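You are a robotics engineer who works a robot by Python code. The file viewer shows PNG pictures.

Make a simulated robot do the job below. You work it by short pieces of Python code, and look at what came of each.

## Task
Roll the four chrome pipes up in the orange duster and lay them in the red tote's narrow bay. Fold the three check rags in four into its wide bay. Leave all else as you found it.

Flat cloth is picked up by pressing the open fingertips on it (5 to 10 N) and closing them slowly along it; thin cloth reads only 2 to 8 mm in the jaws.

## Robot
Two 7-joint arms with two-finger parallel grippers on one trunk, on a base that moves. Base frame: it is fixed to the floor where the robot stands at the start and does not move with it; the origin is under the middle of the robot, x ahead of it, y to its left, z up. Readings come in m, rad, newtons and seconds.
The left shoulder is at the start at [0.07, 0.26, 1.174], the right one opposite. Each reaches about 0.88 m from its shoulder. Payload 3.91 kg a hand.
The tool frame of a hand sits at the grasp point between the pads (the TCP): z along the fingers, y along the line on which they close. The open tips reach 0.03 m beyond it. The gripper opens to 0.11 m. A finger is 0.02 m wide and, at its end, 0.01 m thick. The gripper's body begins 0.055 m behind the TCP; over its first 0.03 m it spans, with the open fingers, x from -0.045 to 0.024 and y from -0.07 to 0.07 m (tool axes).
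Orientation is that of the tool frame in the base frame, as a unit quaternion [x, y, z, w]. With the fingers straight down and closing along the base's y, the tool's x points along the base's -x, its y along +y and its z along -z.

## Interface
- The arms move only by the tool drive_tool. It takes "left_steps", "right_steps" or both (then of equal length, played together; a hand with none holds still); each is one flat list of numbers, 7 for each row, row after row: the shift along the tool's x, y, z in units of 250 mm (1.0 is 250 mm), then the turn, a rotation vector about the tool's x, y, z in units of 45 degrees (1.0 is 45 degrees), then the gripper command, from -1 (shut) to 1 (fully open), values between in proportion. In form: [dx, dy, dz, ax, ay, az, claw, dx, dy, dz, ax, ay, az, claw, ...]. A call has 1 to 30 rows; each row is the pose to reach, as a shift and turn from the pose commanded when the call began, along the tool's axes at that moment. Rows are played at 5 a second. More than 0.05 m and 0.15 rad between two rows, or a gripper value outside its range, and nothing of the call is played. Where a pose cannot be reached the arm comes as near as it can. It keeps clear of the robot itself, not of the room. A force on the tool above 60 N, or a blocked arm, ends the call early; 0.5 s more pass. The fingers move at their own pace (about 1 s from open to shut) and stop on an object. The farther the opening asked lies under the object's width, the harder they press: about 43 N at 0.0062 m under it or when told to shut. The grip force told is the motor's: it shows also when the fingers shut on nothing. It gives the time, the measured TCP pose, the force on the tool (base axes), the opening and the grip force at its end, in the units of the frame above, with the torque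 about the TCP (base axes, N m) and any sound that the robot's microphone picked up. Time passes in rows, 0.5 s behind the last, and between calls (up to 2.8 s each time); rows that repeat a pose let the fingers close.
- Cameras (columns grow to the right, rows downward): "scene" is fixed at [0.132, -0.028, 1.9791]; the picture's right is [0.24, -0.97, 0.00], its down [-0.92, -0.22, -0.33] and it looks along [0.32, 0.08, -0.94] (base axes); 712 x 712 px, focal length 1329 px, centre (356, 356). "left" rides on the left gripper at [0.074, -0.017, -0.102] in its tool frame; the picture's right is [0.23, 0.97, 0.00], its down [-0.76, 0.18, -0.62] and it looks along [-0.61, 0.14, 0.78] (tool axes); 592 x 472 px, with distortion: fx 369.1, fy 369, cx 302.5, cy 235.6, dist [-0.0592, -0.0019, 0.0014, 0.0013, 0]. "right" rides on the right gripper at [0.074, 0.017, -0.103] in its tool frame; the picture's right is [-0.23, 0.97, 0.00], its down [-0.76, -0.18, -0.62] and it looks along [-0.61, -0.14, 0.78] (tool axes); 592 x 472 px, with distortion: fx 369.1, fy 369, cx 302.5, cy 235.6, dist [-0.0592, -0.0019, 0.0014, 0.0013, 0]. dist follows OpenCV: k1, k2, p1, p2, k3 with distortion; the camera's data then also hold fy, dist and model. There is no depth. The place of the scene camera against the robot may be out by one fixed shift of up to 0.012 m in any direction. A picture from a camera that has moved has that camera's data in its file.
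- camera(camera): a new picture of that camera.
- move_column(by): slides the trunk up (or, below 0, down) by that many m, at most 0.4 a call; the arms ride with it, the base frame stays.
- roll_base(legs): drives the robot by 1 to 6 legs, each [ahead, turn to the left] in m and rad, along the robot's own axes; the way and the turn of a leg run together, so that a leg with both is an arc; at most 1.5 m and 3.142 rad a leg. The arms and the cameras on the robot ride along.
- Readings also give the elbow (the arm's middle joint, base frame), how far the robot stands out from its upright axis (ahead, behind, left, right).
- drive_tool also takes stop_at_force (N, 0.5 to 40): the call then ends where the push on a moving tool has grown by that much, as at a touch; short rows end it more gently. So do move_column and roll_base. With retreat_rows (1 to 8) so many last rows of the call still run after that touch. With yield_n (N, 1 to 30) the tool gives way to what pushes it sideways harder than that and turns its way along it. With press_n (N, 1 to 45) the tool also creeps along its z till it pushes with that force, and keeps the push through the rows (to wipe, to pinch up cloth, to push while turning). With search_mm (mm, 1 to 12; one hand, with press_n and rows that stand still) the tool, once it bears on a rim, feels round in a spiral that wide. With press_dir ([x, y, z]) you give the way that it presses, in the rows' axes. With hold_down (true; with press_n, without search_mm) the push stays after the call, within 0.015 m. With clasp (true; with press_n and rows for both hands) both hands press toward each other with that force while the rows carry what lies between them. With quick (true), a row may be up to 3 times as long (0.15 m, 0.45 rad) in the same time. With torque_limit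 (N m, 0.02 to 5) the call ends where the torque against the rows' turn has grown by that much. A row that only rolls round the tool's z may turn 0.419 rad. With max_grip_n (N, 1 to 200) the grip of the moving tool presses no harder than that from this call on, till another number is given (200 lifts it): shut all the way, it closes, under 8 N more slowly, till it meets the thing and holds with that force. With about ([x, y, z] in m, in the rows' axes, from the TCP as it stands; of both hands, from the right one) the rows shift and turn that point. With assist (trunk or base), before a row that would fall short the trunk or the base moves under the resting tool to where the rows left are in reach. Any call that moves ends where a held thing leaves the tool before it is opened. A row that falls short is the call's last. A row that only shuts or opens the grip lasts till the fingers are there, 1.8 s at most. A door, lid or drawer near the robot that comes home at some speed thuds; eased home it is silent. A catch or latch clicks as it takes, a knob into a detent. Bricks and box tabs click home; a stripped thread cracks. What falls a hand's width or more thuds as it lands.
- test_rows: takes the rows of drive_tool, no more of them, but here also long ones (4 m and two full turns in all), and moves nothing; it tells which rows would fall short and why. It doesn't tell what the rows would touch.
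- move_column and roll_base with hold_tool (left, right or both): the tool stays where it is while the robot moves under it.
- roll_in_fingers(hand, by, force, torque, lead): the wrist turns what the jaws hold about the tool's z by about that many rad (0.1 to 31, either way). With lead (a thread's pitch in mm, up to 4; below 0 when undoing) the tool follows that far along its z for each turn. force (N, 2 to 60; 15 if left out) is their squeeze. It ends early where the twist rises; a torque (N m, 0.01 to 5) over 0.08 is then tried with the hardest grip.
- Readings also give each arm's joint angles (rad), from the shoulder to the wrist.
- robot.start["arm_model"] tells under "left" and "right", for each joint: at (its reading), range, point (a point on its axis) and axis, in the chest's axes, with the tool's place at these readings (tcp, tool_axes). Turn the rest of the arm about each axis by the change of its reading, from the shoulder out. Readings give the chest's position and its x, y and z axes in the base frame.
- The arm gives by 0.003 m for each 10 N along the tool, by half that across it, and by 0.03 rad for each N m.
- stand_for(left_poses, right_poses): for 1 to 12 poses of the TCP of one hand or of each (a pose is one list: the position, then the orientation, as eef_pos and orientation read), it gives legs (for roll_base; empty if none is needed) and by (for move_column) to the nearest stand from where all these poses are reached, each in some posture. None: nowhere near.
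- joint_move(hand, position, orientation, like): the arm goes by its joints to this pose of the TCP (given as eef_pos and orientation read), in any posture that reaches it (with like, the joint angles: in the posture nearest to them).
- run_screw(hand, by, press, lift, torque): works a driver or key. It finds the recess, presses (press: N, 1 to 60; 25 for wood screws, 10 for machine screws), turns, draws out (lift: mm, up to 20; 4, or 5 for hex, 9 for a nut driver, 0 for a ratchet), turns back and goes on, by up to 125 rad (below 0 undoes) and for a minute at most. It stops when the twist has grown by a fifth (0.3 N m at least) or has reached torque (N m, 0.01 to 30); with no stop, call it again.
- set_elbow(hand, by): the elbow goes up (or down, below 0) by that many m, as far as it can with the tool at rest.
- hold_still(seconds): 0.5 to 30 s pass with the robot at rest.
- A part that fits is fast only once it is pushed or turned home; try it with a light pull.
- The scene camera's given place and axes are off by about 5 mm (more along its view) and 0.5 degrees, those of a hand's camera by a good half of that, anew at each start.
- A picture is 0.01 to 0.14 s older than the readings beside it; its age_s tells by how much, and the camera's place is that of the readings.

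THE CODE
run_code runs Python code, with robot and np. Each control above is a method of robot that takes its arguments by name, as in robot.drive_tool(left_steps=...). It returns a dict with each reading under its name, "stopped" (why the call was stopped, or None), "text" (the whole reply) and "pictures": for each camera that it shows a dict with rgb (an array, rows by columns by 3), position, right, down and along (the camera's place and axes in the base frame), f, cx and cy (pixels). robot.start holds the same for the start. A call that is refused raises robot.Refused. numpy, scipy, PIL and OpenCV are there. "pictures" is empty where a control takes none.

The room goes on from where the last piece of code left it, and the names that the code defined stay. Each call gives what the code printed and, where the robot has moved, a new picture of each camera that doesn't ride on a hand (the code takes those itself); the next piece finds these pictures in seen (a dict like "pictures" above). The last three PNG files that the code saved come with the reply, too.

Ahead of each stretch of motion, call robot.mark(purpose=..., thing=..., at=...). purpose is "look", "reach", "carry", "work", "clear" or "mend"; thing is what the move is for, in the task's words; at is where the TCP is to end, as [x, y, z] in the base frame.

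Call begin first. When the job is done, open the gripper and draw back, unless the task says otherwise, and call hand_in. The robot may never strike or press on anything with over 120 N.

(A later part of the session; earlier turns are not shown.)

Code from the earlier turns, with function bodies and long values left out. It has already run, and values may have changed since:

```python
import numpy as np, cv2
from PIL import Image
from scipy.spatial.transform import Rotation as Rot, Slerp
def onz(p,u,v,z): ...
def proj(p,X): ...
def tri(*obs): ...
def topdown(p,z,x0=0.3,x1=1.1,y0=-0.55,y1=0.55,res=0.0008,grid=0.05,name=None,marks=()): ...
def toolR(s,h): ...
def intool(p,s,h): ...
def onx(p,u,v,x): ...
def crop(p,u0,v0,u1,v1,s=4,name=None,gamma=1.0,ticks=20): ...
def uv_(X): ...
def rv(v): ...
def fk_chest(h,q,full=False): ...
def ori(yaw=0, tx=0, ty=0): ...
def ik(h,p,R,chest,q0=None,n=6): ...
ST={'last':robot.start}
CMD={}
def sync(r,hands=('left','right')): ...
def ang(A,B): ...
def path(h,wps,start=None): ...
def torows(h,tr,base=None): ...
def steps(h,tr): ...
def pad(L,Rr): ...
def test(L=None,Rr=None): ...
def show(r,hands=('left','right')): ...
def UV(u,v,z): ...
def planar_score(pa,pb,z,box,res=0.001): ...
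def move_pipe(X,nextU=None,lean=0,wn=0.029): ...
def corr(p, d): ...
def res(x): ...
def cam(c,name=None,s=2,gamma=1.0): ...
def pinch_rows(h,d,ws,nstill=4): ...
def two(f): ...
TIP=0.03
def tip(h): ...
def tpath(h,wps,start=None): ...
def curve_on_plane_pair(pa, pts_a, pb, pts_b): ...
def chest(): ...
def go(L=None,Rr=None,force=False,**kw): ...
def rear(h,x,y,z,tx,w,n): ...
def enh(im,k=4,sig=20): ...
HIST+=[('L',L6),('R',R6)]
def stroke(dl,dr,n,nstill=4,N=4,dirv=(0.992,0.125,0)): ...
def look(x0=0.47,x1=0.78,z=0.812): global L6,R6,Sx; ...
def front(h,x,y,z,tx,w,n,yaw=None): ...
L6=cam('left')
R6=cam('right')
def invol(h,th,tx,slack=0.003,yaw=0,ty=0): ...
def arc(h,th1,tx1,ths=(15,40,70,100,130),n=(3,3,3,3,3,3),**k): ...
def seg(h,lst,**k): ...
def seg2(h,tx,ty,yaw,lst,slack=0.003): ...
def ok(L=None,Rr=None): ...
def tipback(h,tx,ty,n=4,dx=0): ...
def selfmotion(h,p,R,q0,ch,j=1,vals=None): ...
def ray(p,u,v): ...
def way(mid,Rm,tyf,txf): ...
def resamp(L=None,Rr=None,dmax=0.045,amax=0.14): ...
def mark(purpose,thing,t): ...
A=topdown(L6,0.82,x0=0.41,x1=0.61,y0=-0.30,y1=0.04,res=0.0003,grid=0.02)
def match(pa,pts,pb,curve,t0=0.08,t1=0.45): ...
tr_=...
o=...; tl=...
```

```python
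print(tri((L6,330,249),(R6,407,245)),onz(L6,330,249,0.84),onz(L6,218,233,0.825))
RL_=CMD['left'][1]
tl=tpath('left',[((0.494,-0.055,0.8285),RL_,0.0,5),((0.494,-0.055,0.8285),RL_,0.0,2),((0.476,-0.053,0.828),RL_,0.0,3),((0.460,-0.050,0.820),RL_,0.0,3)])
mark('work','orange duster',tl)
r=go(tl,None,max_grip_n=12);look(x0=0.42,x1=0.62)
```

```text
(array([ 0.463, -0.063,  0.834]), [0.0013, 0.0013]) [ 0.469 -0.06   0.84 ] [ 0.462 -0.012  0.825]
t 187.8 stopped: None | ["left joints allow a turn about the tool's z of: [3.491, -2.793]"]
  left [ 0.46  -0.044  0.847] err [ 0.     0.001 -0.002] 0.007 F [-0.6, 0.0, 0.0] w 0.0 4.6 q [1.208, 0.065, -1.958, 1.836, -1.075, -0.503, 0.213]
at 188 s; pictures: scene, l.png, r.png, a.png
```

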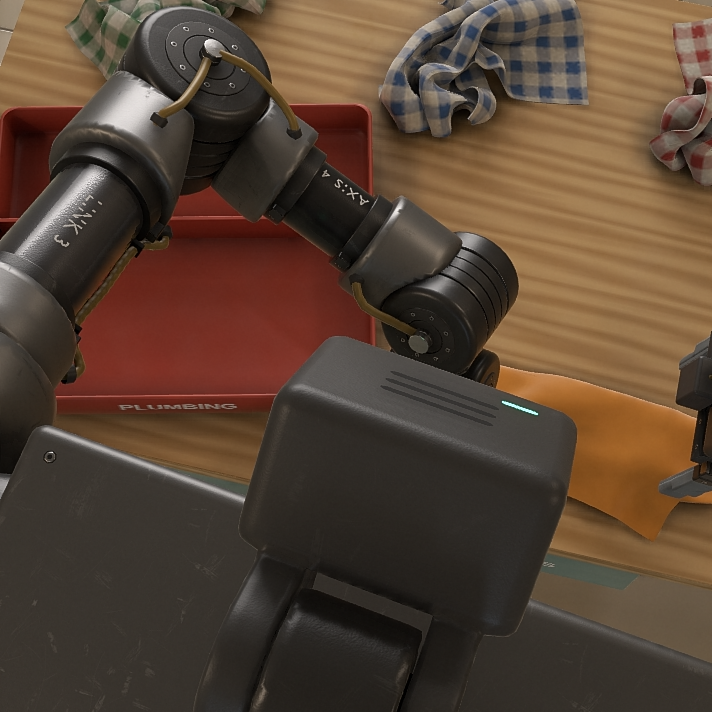

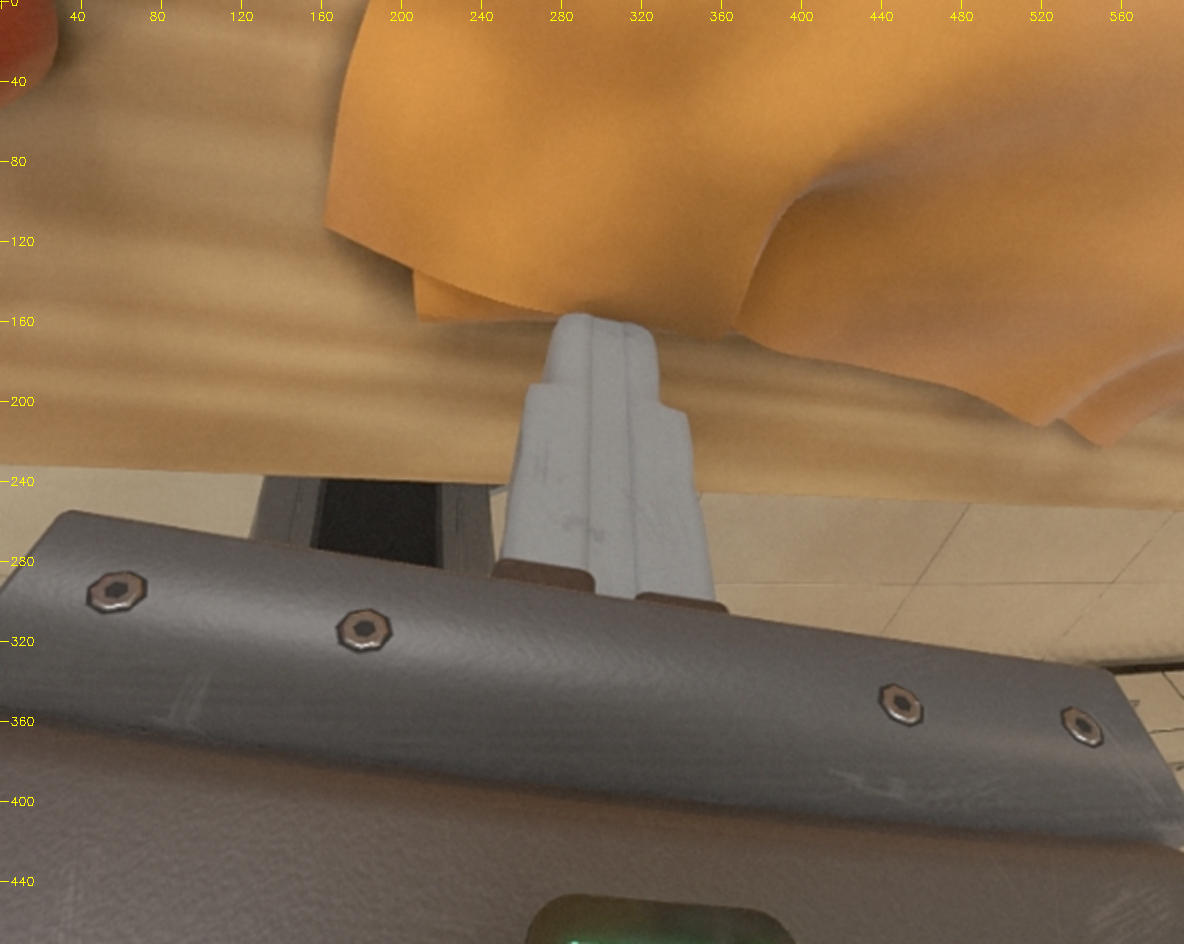

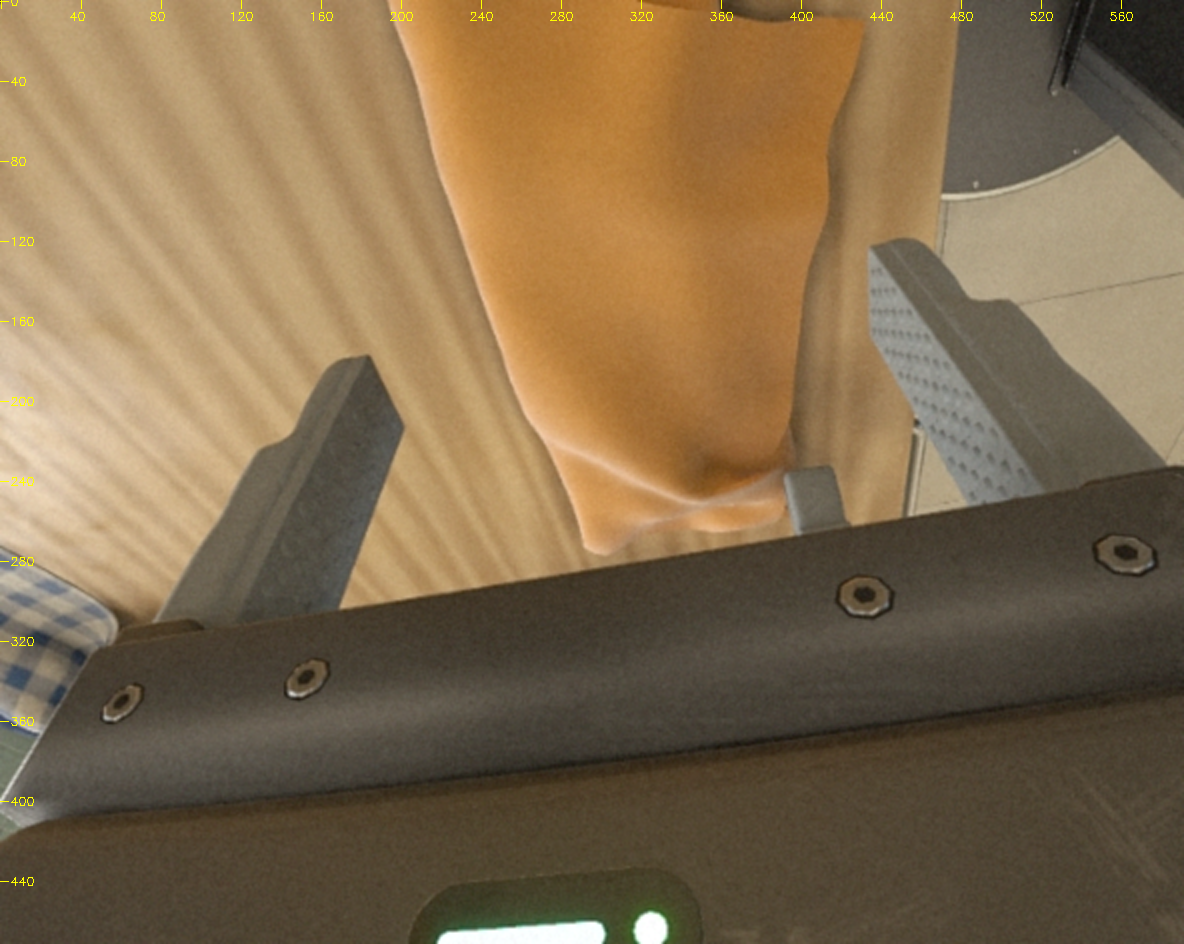

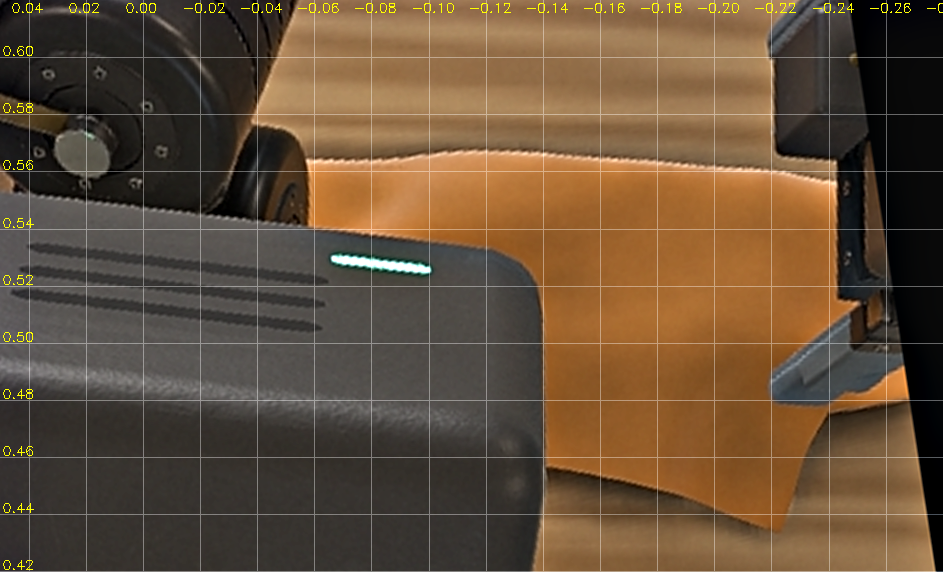

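```python
crop(R6,240,60,460,290,s=4,name='r.png',gamma=0.8)
match(L6,[(163,114),(240,148),(350,168),(368,164),(400,179),(435,186),(470,194),(520,213)],R6,[(432,10),(413,65),(414,100),(403,135),(397,180),(393,225),(388,240),(392,252),(388,260),(360,265)])
for u,v in[(210,160),(270,160)]: print(onz(L6,u,v,0.804))
for u,v in[(397,225),(393,245)]: print(onz(R6,u,v,0.806))
for u,v in[(297,272),(275,225),(255,185),(228,110),(205,40)]: print('front',onz(R6,u,v,0.812))
A=topdown(R6,0.818,x0=0.41,x1=0.61,y0=-0.28,y1=0.04,res=0.0003,grid=0.02)
Image.fromarray(enh(A,3)).save('l.png')
```

```text
(163, 114) [0.472 0.008 0.798] [389. 259.] 0.1
(240, 148) [ 0.468 -0.022  0.812] [395. 253.] 2.7
(350, 168) [ 0.475 -0.061  0.831] [390. 246.] 0.1
(368, 164) [ 0.466 -0.079  0.809] [394. 209.] 0.1
(400, 179) [ 0.472 -0.084  0.83 ] [392. 227.] 0.0
(435, 186) [ 0.469 -0.103  0.828] [395. 208.] 0.0
(470, 194) [ 0.487 -0.088  0.863] [380. 261.] 0.2
(520, 213) [ 0.472 -0.133  0.846] [395. 199.] 0.2
[ 0.457 -0.011  0.804]
[ 0.46  -0.036  0.804]
[ 0.464 -0.055  0.806]
[ 0.468 -0.026  0.806]
front [ 0.563 -0.017  0.812]
front [ 0.564 -0.09   0.812]
front [ 0.566 -0.137  0.812]
front [ 0.563 -0.201  0.812]
front [ 0.56  -0.243  0.812]
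at 188 s; pictures: r.png, l.png
```

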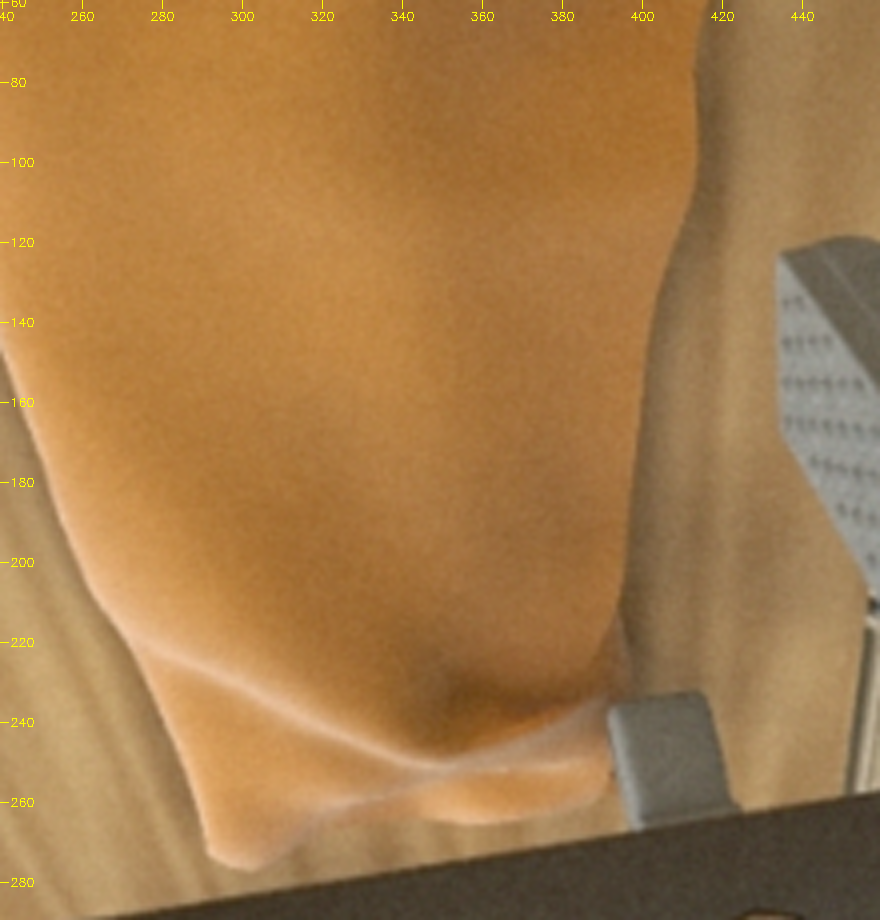

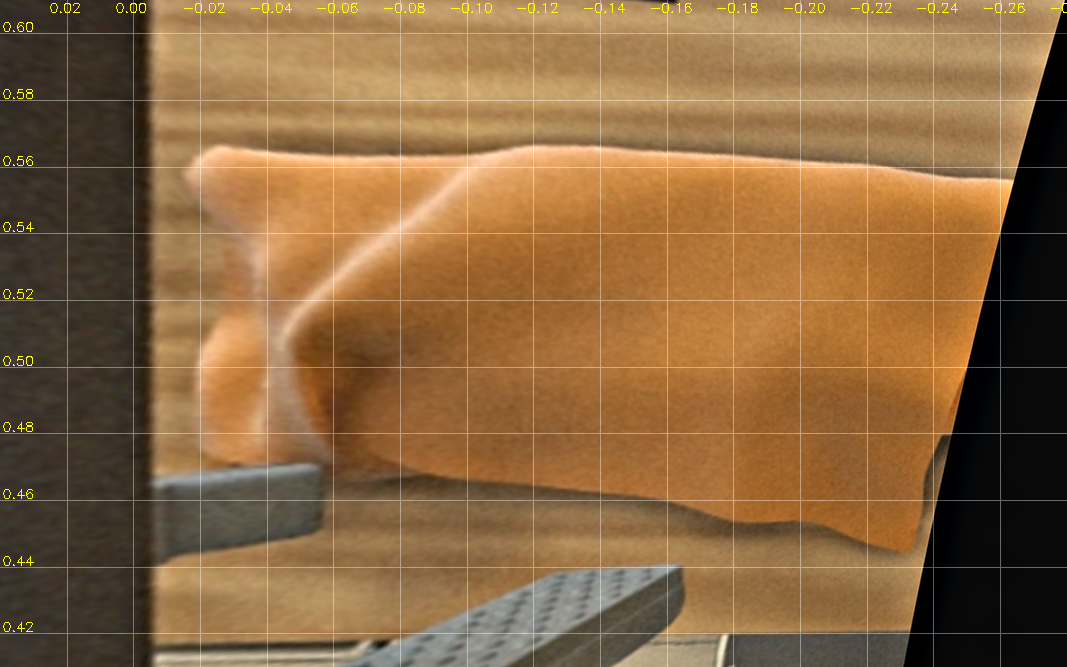

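```python
def pose(p,R): return [float(a) for a in np.r_[p,Rot.from_matrix(R).as_quat()]]
def tp(t,R): return np.array(t)-TIP*R[:,2]
def oriU(yaw,lean=0,side=0,rot=0):
    return rv([0,0,np.radians(rot)])@ori(yaw,lean,side)
RLb=oriU(90,0,-10,13.8);RRb=oriU(-90,0,10,13.8)
RLg=oriU(90,0,-10,4);RRg=oriU(-90,0,10,4)
Lp=[pose(tp(UV(0.727,0.104+0.065,z),RLb),RLb) for z in(0.81,0.89)];Rp=[pose(tp(UV(0.727,0.104-0.065,z),RRb),RRb) for z in(0.81,0.89)]
print(robot.stand_for(left_poses=Lp,right_poses=Rp)['text'])
Lp2=Lp+[pose(tp((0.505,-0.066,0.802),RLg),RLg)];Rp2=Rp+[pose(tp((0.514,-0.196,0.802),RRg),RRg)]
print(robot.stand_for(left_poses=Lp2,right_poses=Rp2)['text'])
cp,cy=chest()
for dz in(0,-0.08,-0.15,-0.22):
    ch=(cp+[0,0,dz],cy)
    print(dz,[round(ik(h,np.array(p[:3]),Rot.from_quat(p[3:]).as_matrix(),ch,ST['last'][h+'_joint angles'])[0],4) for h,P in(('left',Lp2),('right',Rp2)) for p in P])
```

```text
legs: [[0.0, 0.785], [0.1061, 0.0], [0.0, -0.524]]
by: -0.2
legs: [[0.0, 0.785], [0.1061, 0.0], [0.0, -0.524]]
by: -0.1
0 [np.float64(0.0001), np.float64(0.0001), np.float64(0.0), np.float64(0.6161), np.float64(0.5214), np.float64(0.0)]
-0.08 [np.float64(0.0001), np.float64(0.0), np.float64(0.0), np.float64(0.5214), np.float64(0.4721), np.float64(0.0)]
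-0.15 [np.float64(0.0), np.float64(0.0001), np.float64(0.0), np.float64(0.4767), np.float64(0.449), np.float64(0.0)]
-0.22 [np.float64(0.0001), np.float64(0.0), np.float64(0.0001), np.float64(0.4514), np.float64(0.4399), np.float64(0.0)]
at 188 s; pictures: scene
```

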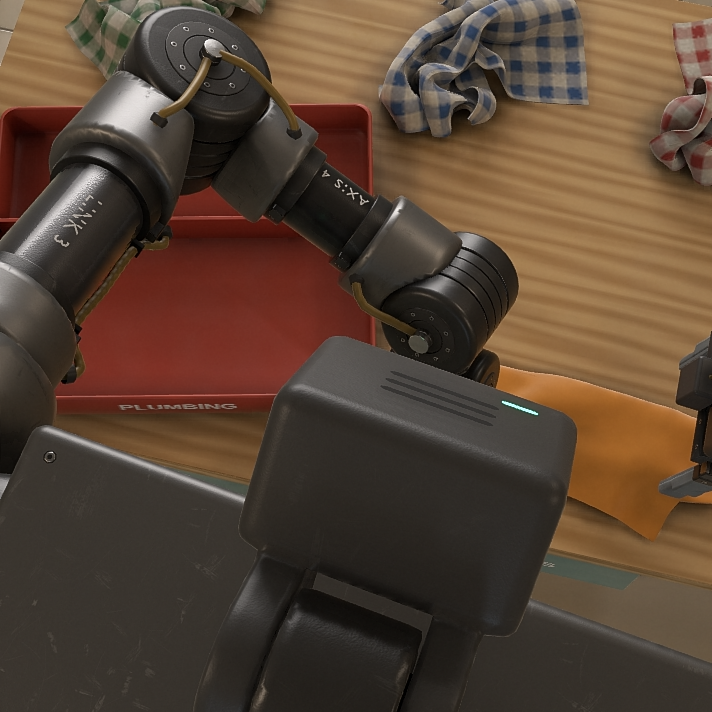

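```python
YG={'left':-0.0635,'right':-0.1985};SG={'left':1,'right':-1}
def fr(h,x,z,tx,w,n,side=7,rot=4):
    R=oriU(90*SG[h],tx,-side*SG[h],rot);c=R[:,1]*np.sign(R[0,1])
    t=np.array([x,YG[h],z])-c*w/2;t[1]=YG[h]
    return (t,R,w,n)
tl=tpath('left',[((0.455,-0.048,0.865),ori(12,-2,-10),0.02,3),((0.505,-0.055,0.89),ori(60,-10,-9),0.08,6),fr('left',0.580,0.845,-20,0.1,5),fr('left',0.574,0.8075,-20,0.1,4),fr('left',0.548,0.807,-19,0.096,5)])
tr_=tpath('right',[(tip('right'),None,0.1,3),((0.525,-0.205,0.89),oriU(-90,-10,9,2),0.1,6),fr('right',0.580,0.845,-20,0.1,5),fr('right',0.574,0.8065,-20,0.1,4),fr('right',0.559,0.806,-19,0.096,5)])
tl,tr_=resamp(tl,tr_);test(tl,tr_)
```

```text
left 24 rows, max step (np.float64(0.0184), np.float64(0.139))
right 24 rows, max step (np.float64(0.0125), np.float64(0.041))
every row is in reach
at 188 s; pictures: scene
```

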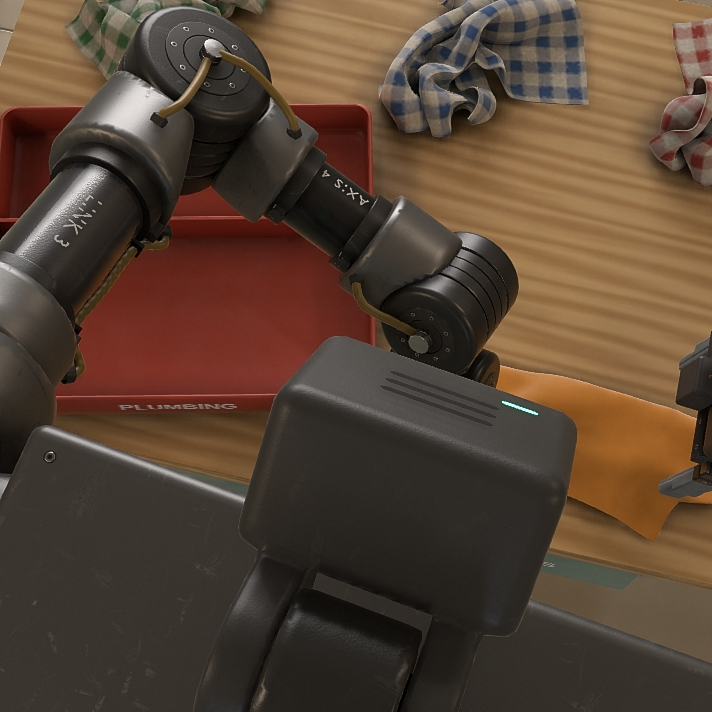

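```python
tl=[(p+[0,0,0.001],R,w) for p,R,w in tl];tr_=[(p+[0,0,0.001],R,w) for p,R,w in tr_]
mark('reach','rolled duster with the pipes',tl)
r=go(tl,tr_);look(x0=0.42,x1=0.62)
```

```text
t 193.0 stopped: None | ["left joints allow a turn about the tool's z of: [4.887, -1.571]", "right joints allow a turn about the tool's z of: [2.094, -4.189]"]
  left [ 0.512 -0.059  0.85 ] err [ 0.     0.    -0.002] 0.004 F [-0.1, 0.2, 0.0] w 0.0967 0.2 q [1.189, 0.056, -1.794, 1.417, -1.162, -0.009, 1.527]
  right [ 0.524 -0.202  0.85 ] err [ 0.    -0.    -0.001] 0.008 F [0.4, 0.1, 0.0] w 0.0974 0.4 q [1.3, 0.328, -1.948, 1.517, -1.162, 0.113, 1.025]
at 193 s; pictures: scene, l.png, r.png, a.png
```

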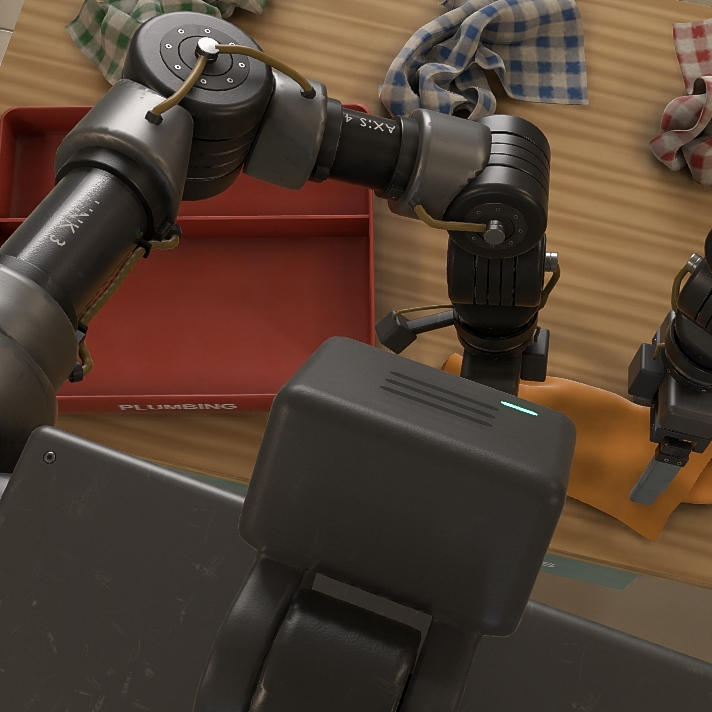

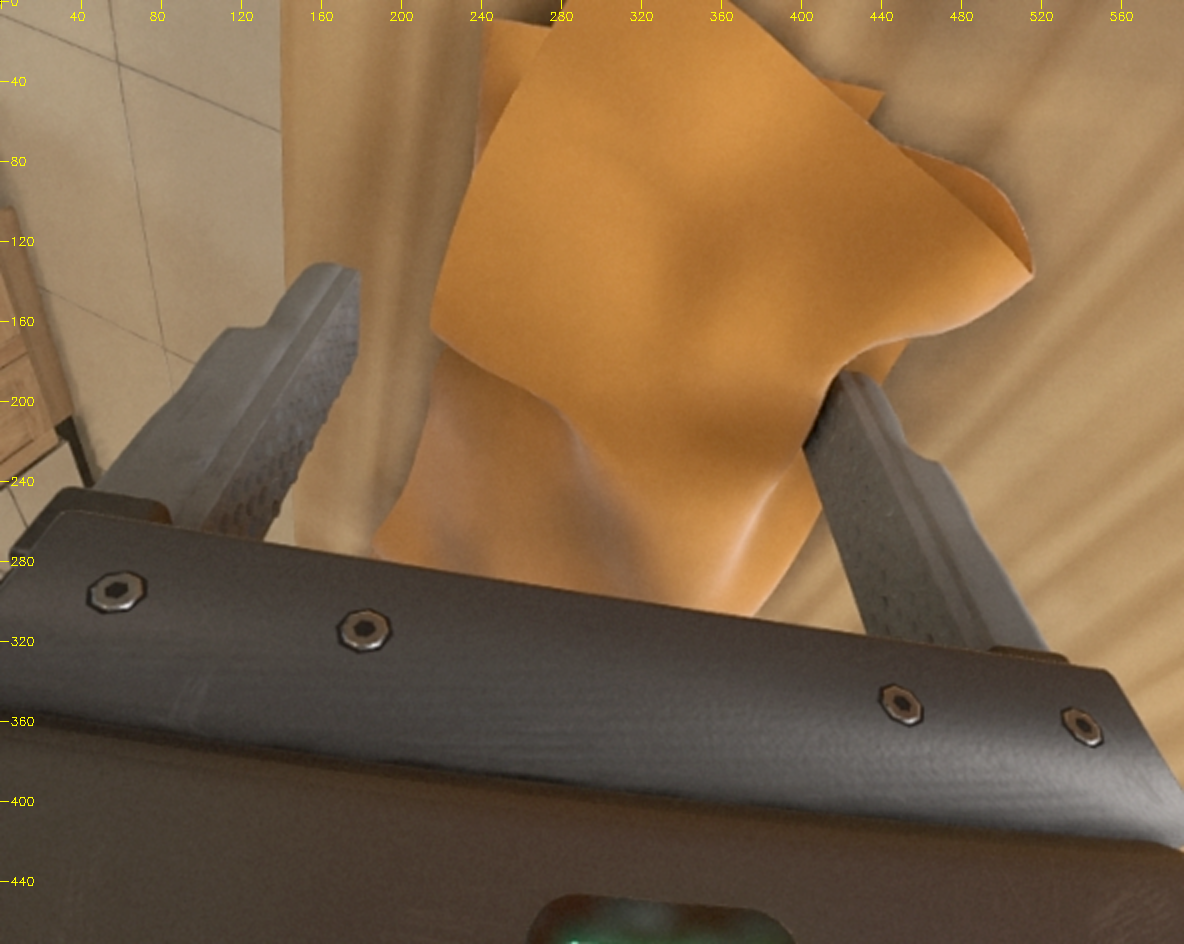

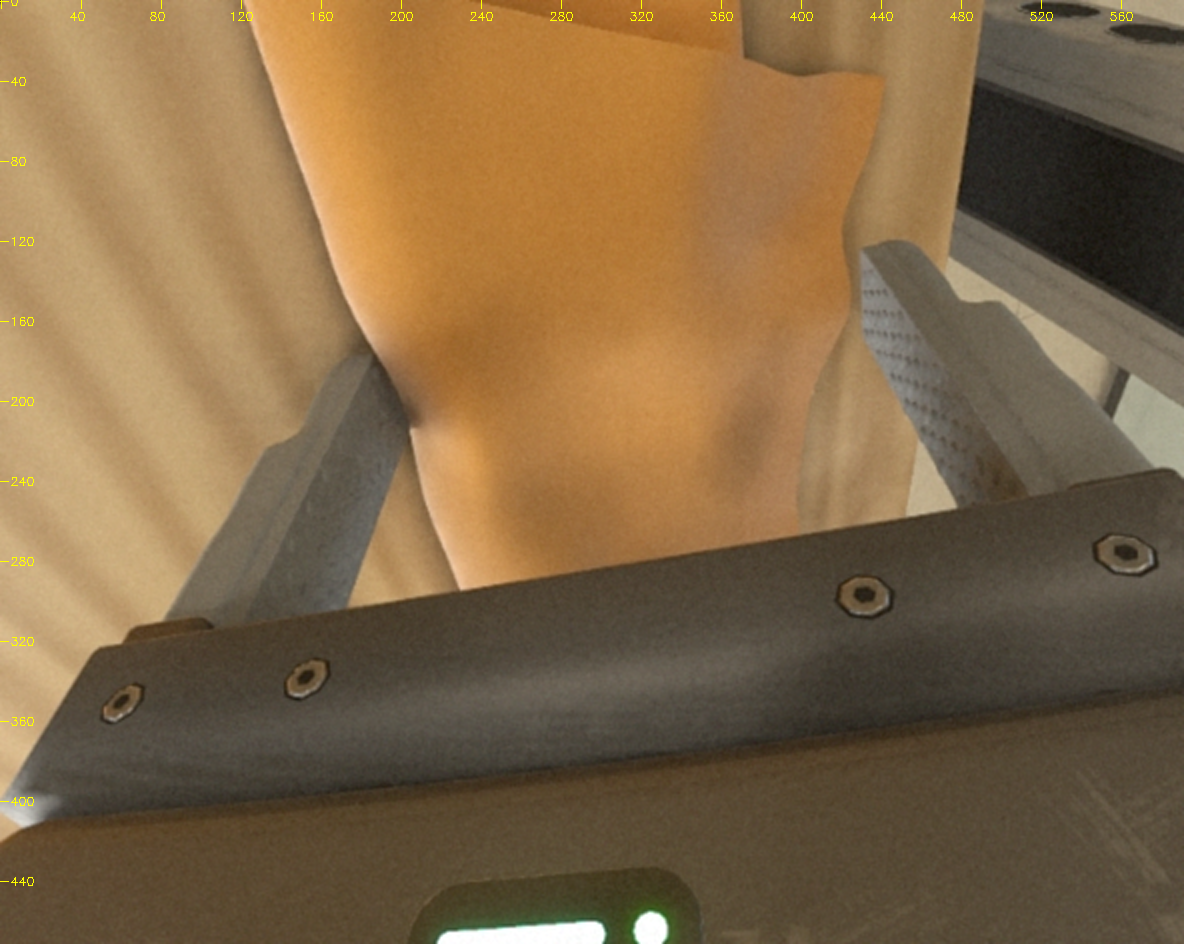

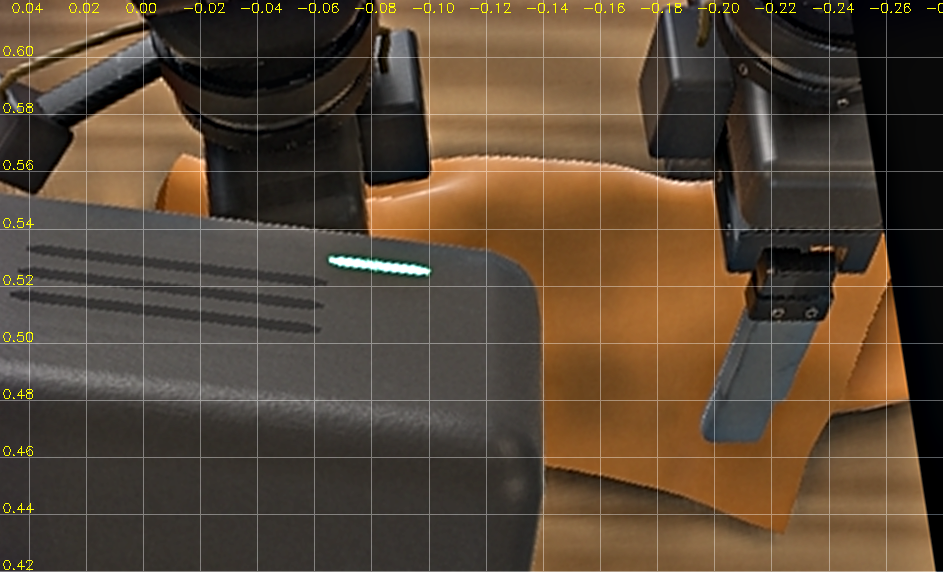

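```python
crop(L6,340,60,540,320,s=4,name='l.png')
for u,v in[(452,170),(441,192),(409,256),(377,305),(490,92),(514,135)]: print((u,v),onz(L6,u,v,0.804))
for u,v in[(241,9),(236,88),(214,202),(200,248)]: print('rear',(u,v),onz(L6,u,v,0.806))
for z in(0.83,0.84,0.85): print('edge',onz(L6,215,163,z),onz(L6,236,88,z))
A=topdown(L6,0.81,x0=0.42,x1=0.59,y0=-0.2,y1=0.04,res=0.00025,grid=0.02)
Image.fromarray(enh(A,3)).save('r.png')
```

```text
(452, 170) [ 0.556 -0.039  0.804]
(441, 192) [ 0.558 -0.05   0.804]
(409, 256) [ 0.564 -0.089  0.804]
(377, 305) [ 0.567 -0.133  0.804]
(490, 92) [ 0.551 -0.006  0.804]
(514, 135) [ 0.567 -0.016  0.804]
rear (241, 9) [ 0.457 -0.015  0.806]
rear (236, 88) [ 0.461 -0.045  0.806]
rear (214, 202) [ 0.46  -0.113  0.806]
rear (200, 248) [ 0.456 -0.156  0.806]
edge [ 0.468 -0.067  0.83 ] [ 0.471 -0.032  0.83 ]
edge [ 0.472 -0.059  0.84 ] [ 0.475 -0.027  0.84 ]
edge [ 0.477 -0.05   0.85 ] [ 0.479 -0.022  0.85 ]
at 193 s; pictures: l.png, r.png
```

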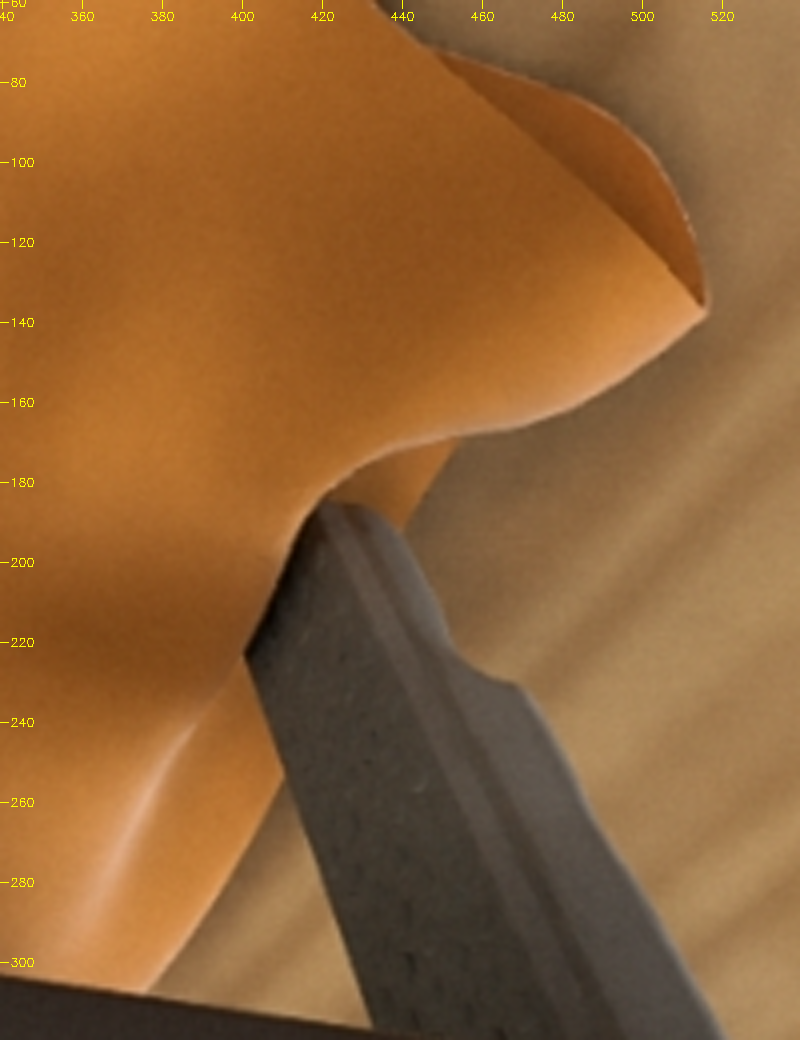

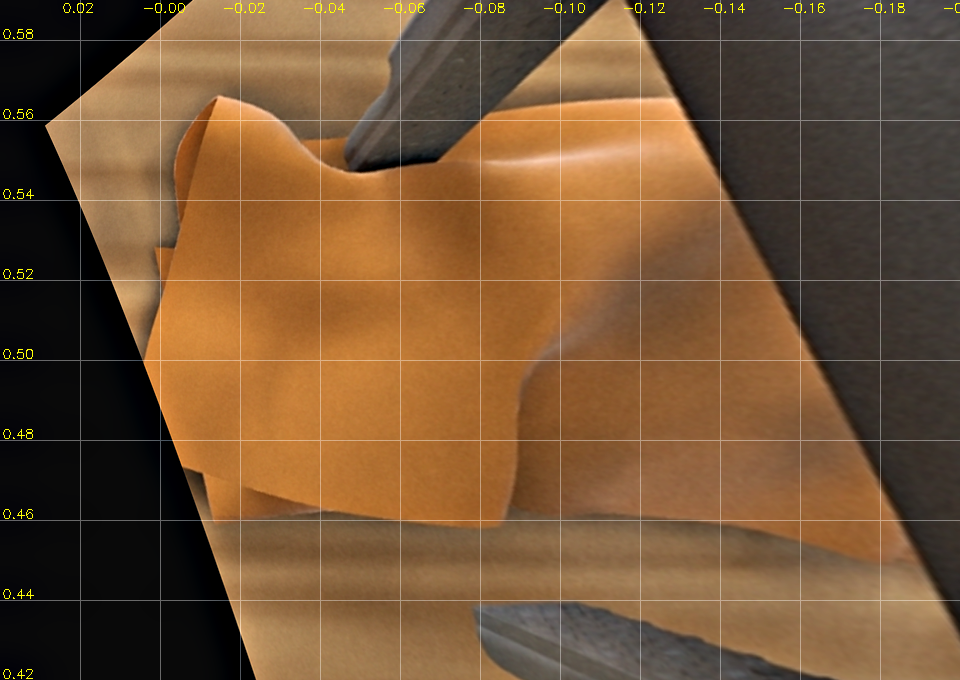

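```python
def re_(h,x,z,tx,w,n,side=7,rot=4,y=None):
    R=oriU(90*SG[h],tx,-side*SG[h],rot);c=R[:,1]*np.sign(R[0,1])
    t=np.array([x,0,z])+c*w/2;t[1]=YG[h] if y is None else y
    return (t,R,w,n)
tr_=tpath('right',[fr('right',0.560,0.8065,-6,0.094,4),fr('right',0.560,0.8062,0,0.091,3)])
for tx,side in[(26,8),(26,14),(22,14),(22,20)]:
    tl=tpath('left',[fr('left',0.544,0.838,-6,0.094,4),re_('left',0.447,0.838,14,0.08,4,side=side),re_('left',0.450,0.830,tx,0.06,3,side=side)])
    t2=tpath('left',[re_('left',0.480,0.830,tx,0.05,3,side=side),re_('left',0.480,0.830,tx,0.0,3,side=side),re_('left',0.44,0.815,tx,0.0,4,side=side)],start=tl[-1])
    o,txt=ok(tl+t2,tr_);print(tx,side,txt[:200])
    if o: break
assert o
tl,tr_=resamp(tl,tr_)
mark('mend','orange duster',tl)
r=go(tl,tr_);look(x0=0.42,x1=0.62)
```

```text
26 8 every row is in reach
t 195.7 stopped: None | ["left joints allow a turn about the tool's z of: [5.585, -0.349]", "right joints allow a turn about the tool's z of: [1.92, -4.189]"]
  left [ 0.464 -0.06   0.868] err [ 0.     0.    -0.002] 0.007 F [-0.4, -0.5, 0.0] w 0.0635 0.1 q [1.302, -0.325, -2.224, 1.894, -1.429, -0.817, 2.534]
  right [ 0.515 -0.203  0.835] err [ 0.    -0.001 -0.001] 0.007 F [-0.1, 0.2, -0.3] w 0.0914 0.1 q [1.246, 0.45, -1.951, 1.799, -0.997, -0.34, 1.093]
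at 196 s; pictures: scene, l.png, r.png, a.png
```

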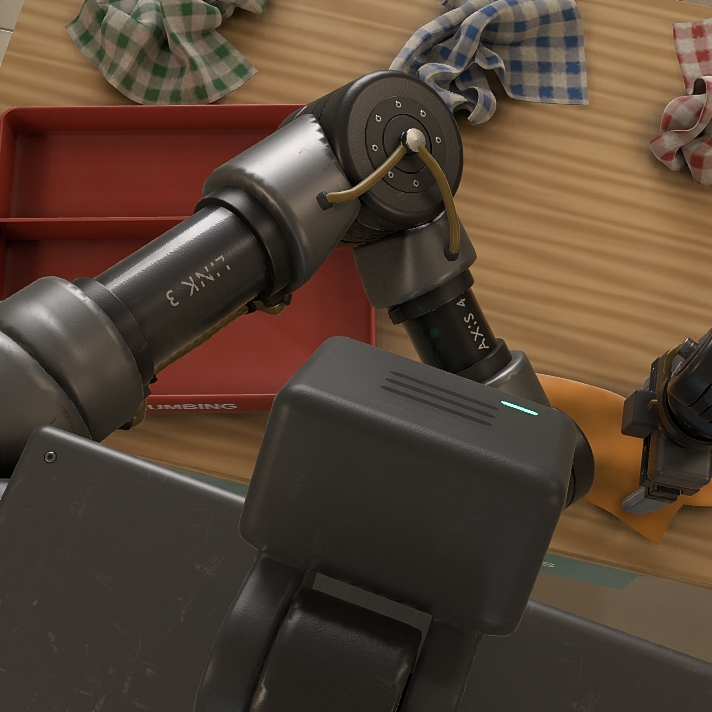

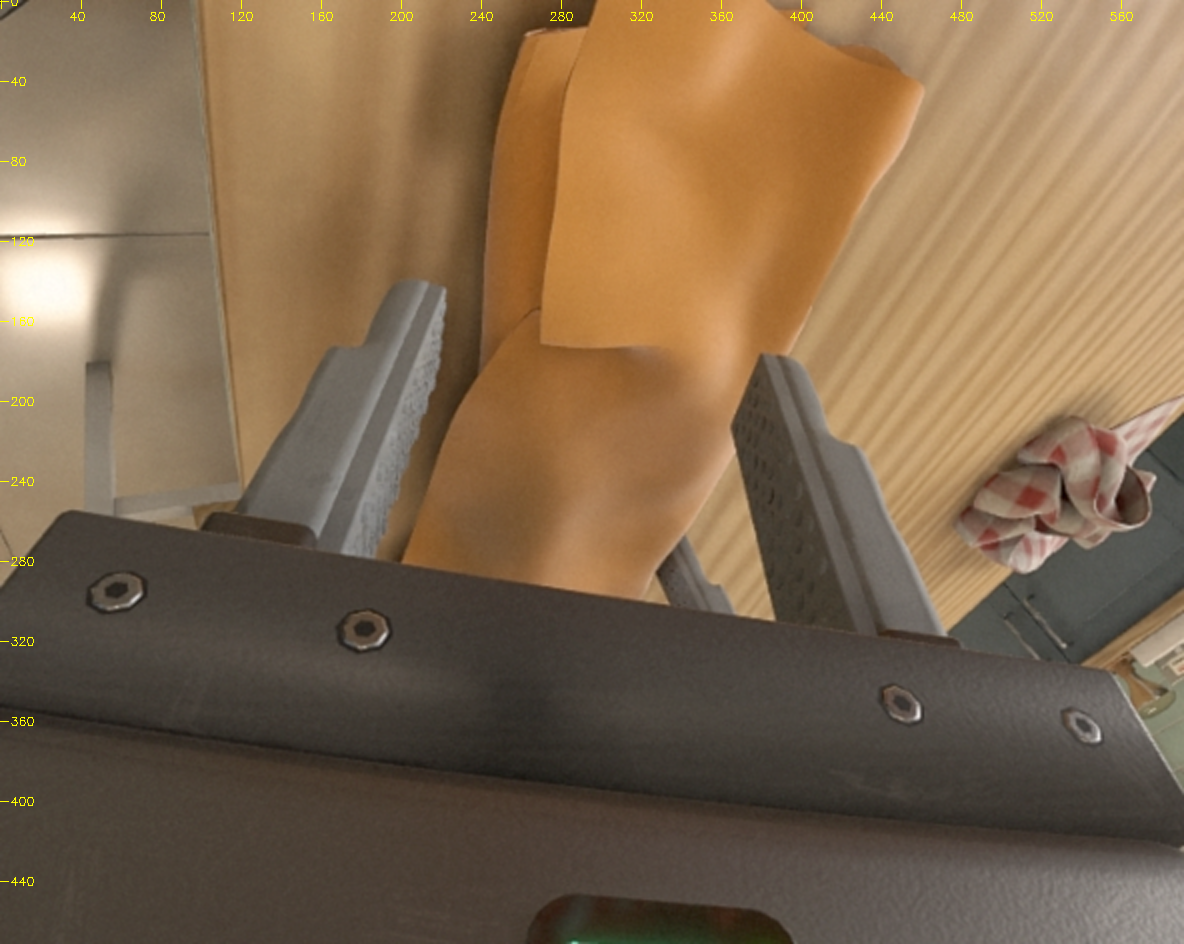

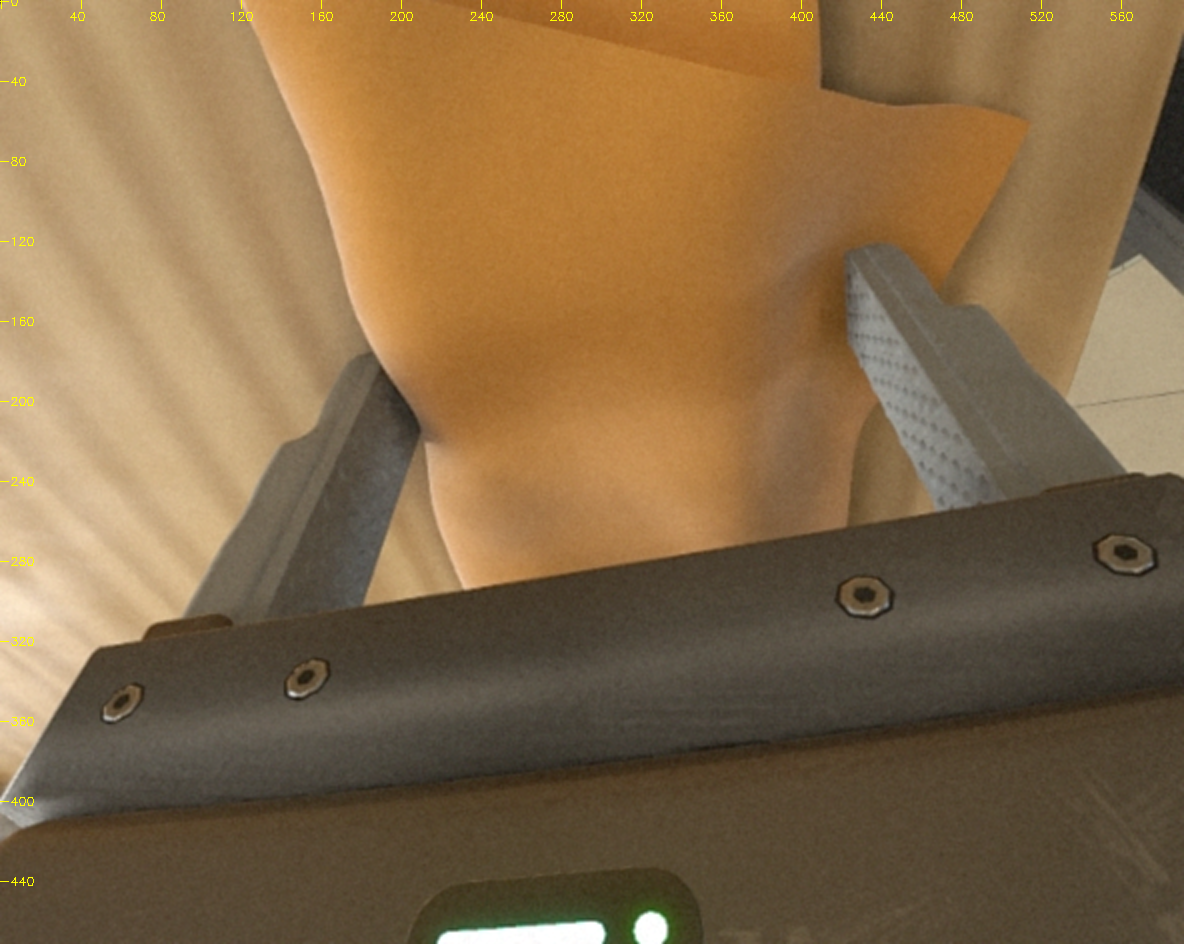

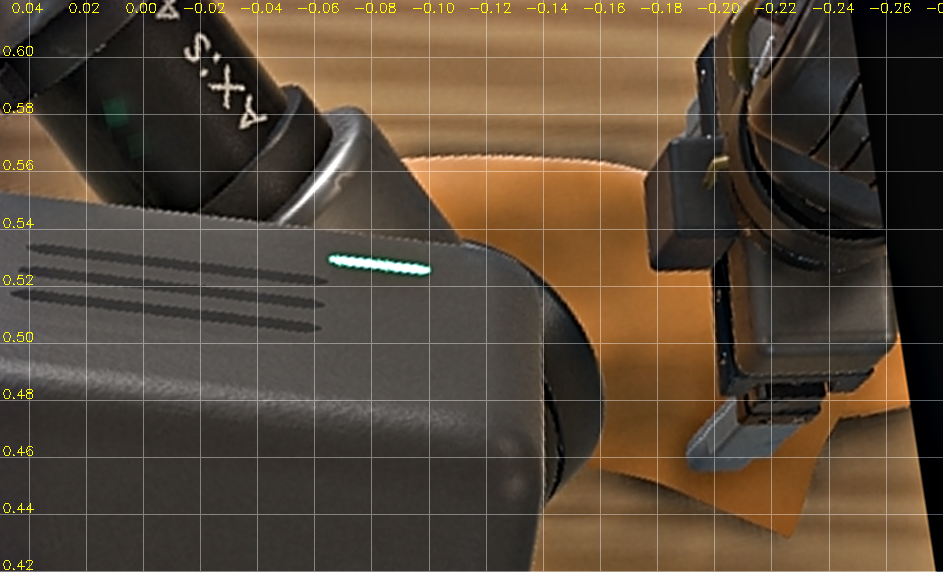

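```python
Lprev=[p for k,p in HIST if k=='L'][-2]
print(tri((Lprev,215,163),(L6,270,172)),tri((Lprev,241,9),(L6,262,17)))
for z in(0.83,0.84,0.85): print('edge',z,onz(L6,270,172,z),onz(L6,276,100,z),onz(L6,282,45,z))
for u,v in[(268,153),(241,183),(225,210)]: print('low',onz(L6,u,v,0.823),onz(L6,u,v,0.815))
print(onz(L6,241,150,0.808),onz(L6,245,70,0.808))
crop(L6,180,0,480,260,s=4,name='l.png')
```

```text
(array([ 0.468, -0.067,  0.831]), [0.0001, 0.0001]) (array([ 0.46 , -0.013,  0.811]), [0.0005, 0.0005])
edge 0.83 [ 0.469 -0.067  0.83 ] [ 0.463 -0.034  0.83 ] [ 0.46  -0.014  0.83 ]
edge 0.84 [ 0.463 -0.059  0.84 ] [ 0.457 -0.029  0.84 ] [ 0.455 -0.011  0.84 ]
edge 0.85 [ 0.457 -0.051  0.85 ] [ 0.452 -0.023  0.85 ] [ 0.45  -0.007  0.85 ]
low [ 0.469 -0.062  0.823] [ 0.474 -0.068  0.815]
low [ 0.46  -0.078  0.823] [ 0.464 -0.085  0.815]
low [ 0.455 -0.095  0.823] [ 0.458 -0.103  0.815]
[ 0.464 -0.071  0.808] [ 0.458 -0.033  0.808]
at 196 s; pictures: l.png
```

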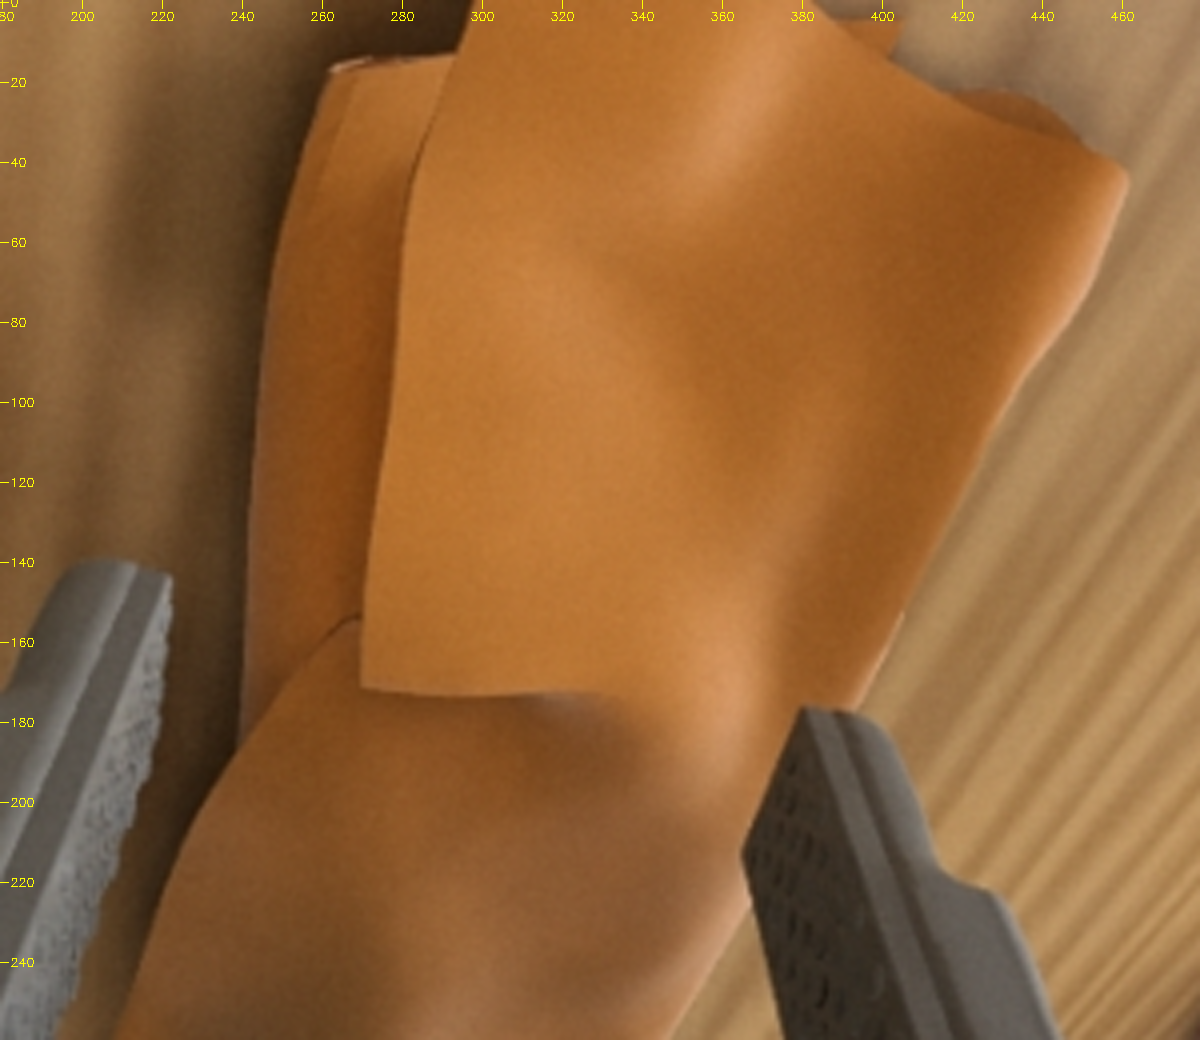

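```python
tl=tpath('left',[re_('left',0.456,0.8265,27,0.05,2,side=8,y=-0.047),re_('left',0.476,0.8272,27,0.042,3,side=8,y=-0.046)])
mark('reach','orange duster',tl)
r=go(tl,None);look(x0=0.42,x1=0.62)
```

```text
t 197.4 stopped: None | ["left joints allow a turn about the tool's z of: [5.411, -0.524]"]
  left [ 0.481 -0.042  0.861] err [ 0.     0.001 -0.002] 0.005 F [-0.8, -0.3, -0.1] w 0.0427 0.0 q [1.302, -0.257, -2.239, 1.899, -1.381, -0.857, 2.459]
at 197 s; pictures: scene, l.png, r.png, a.png
```

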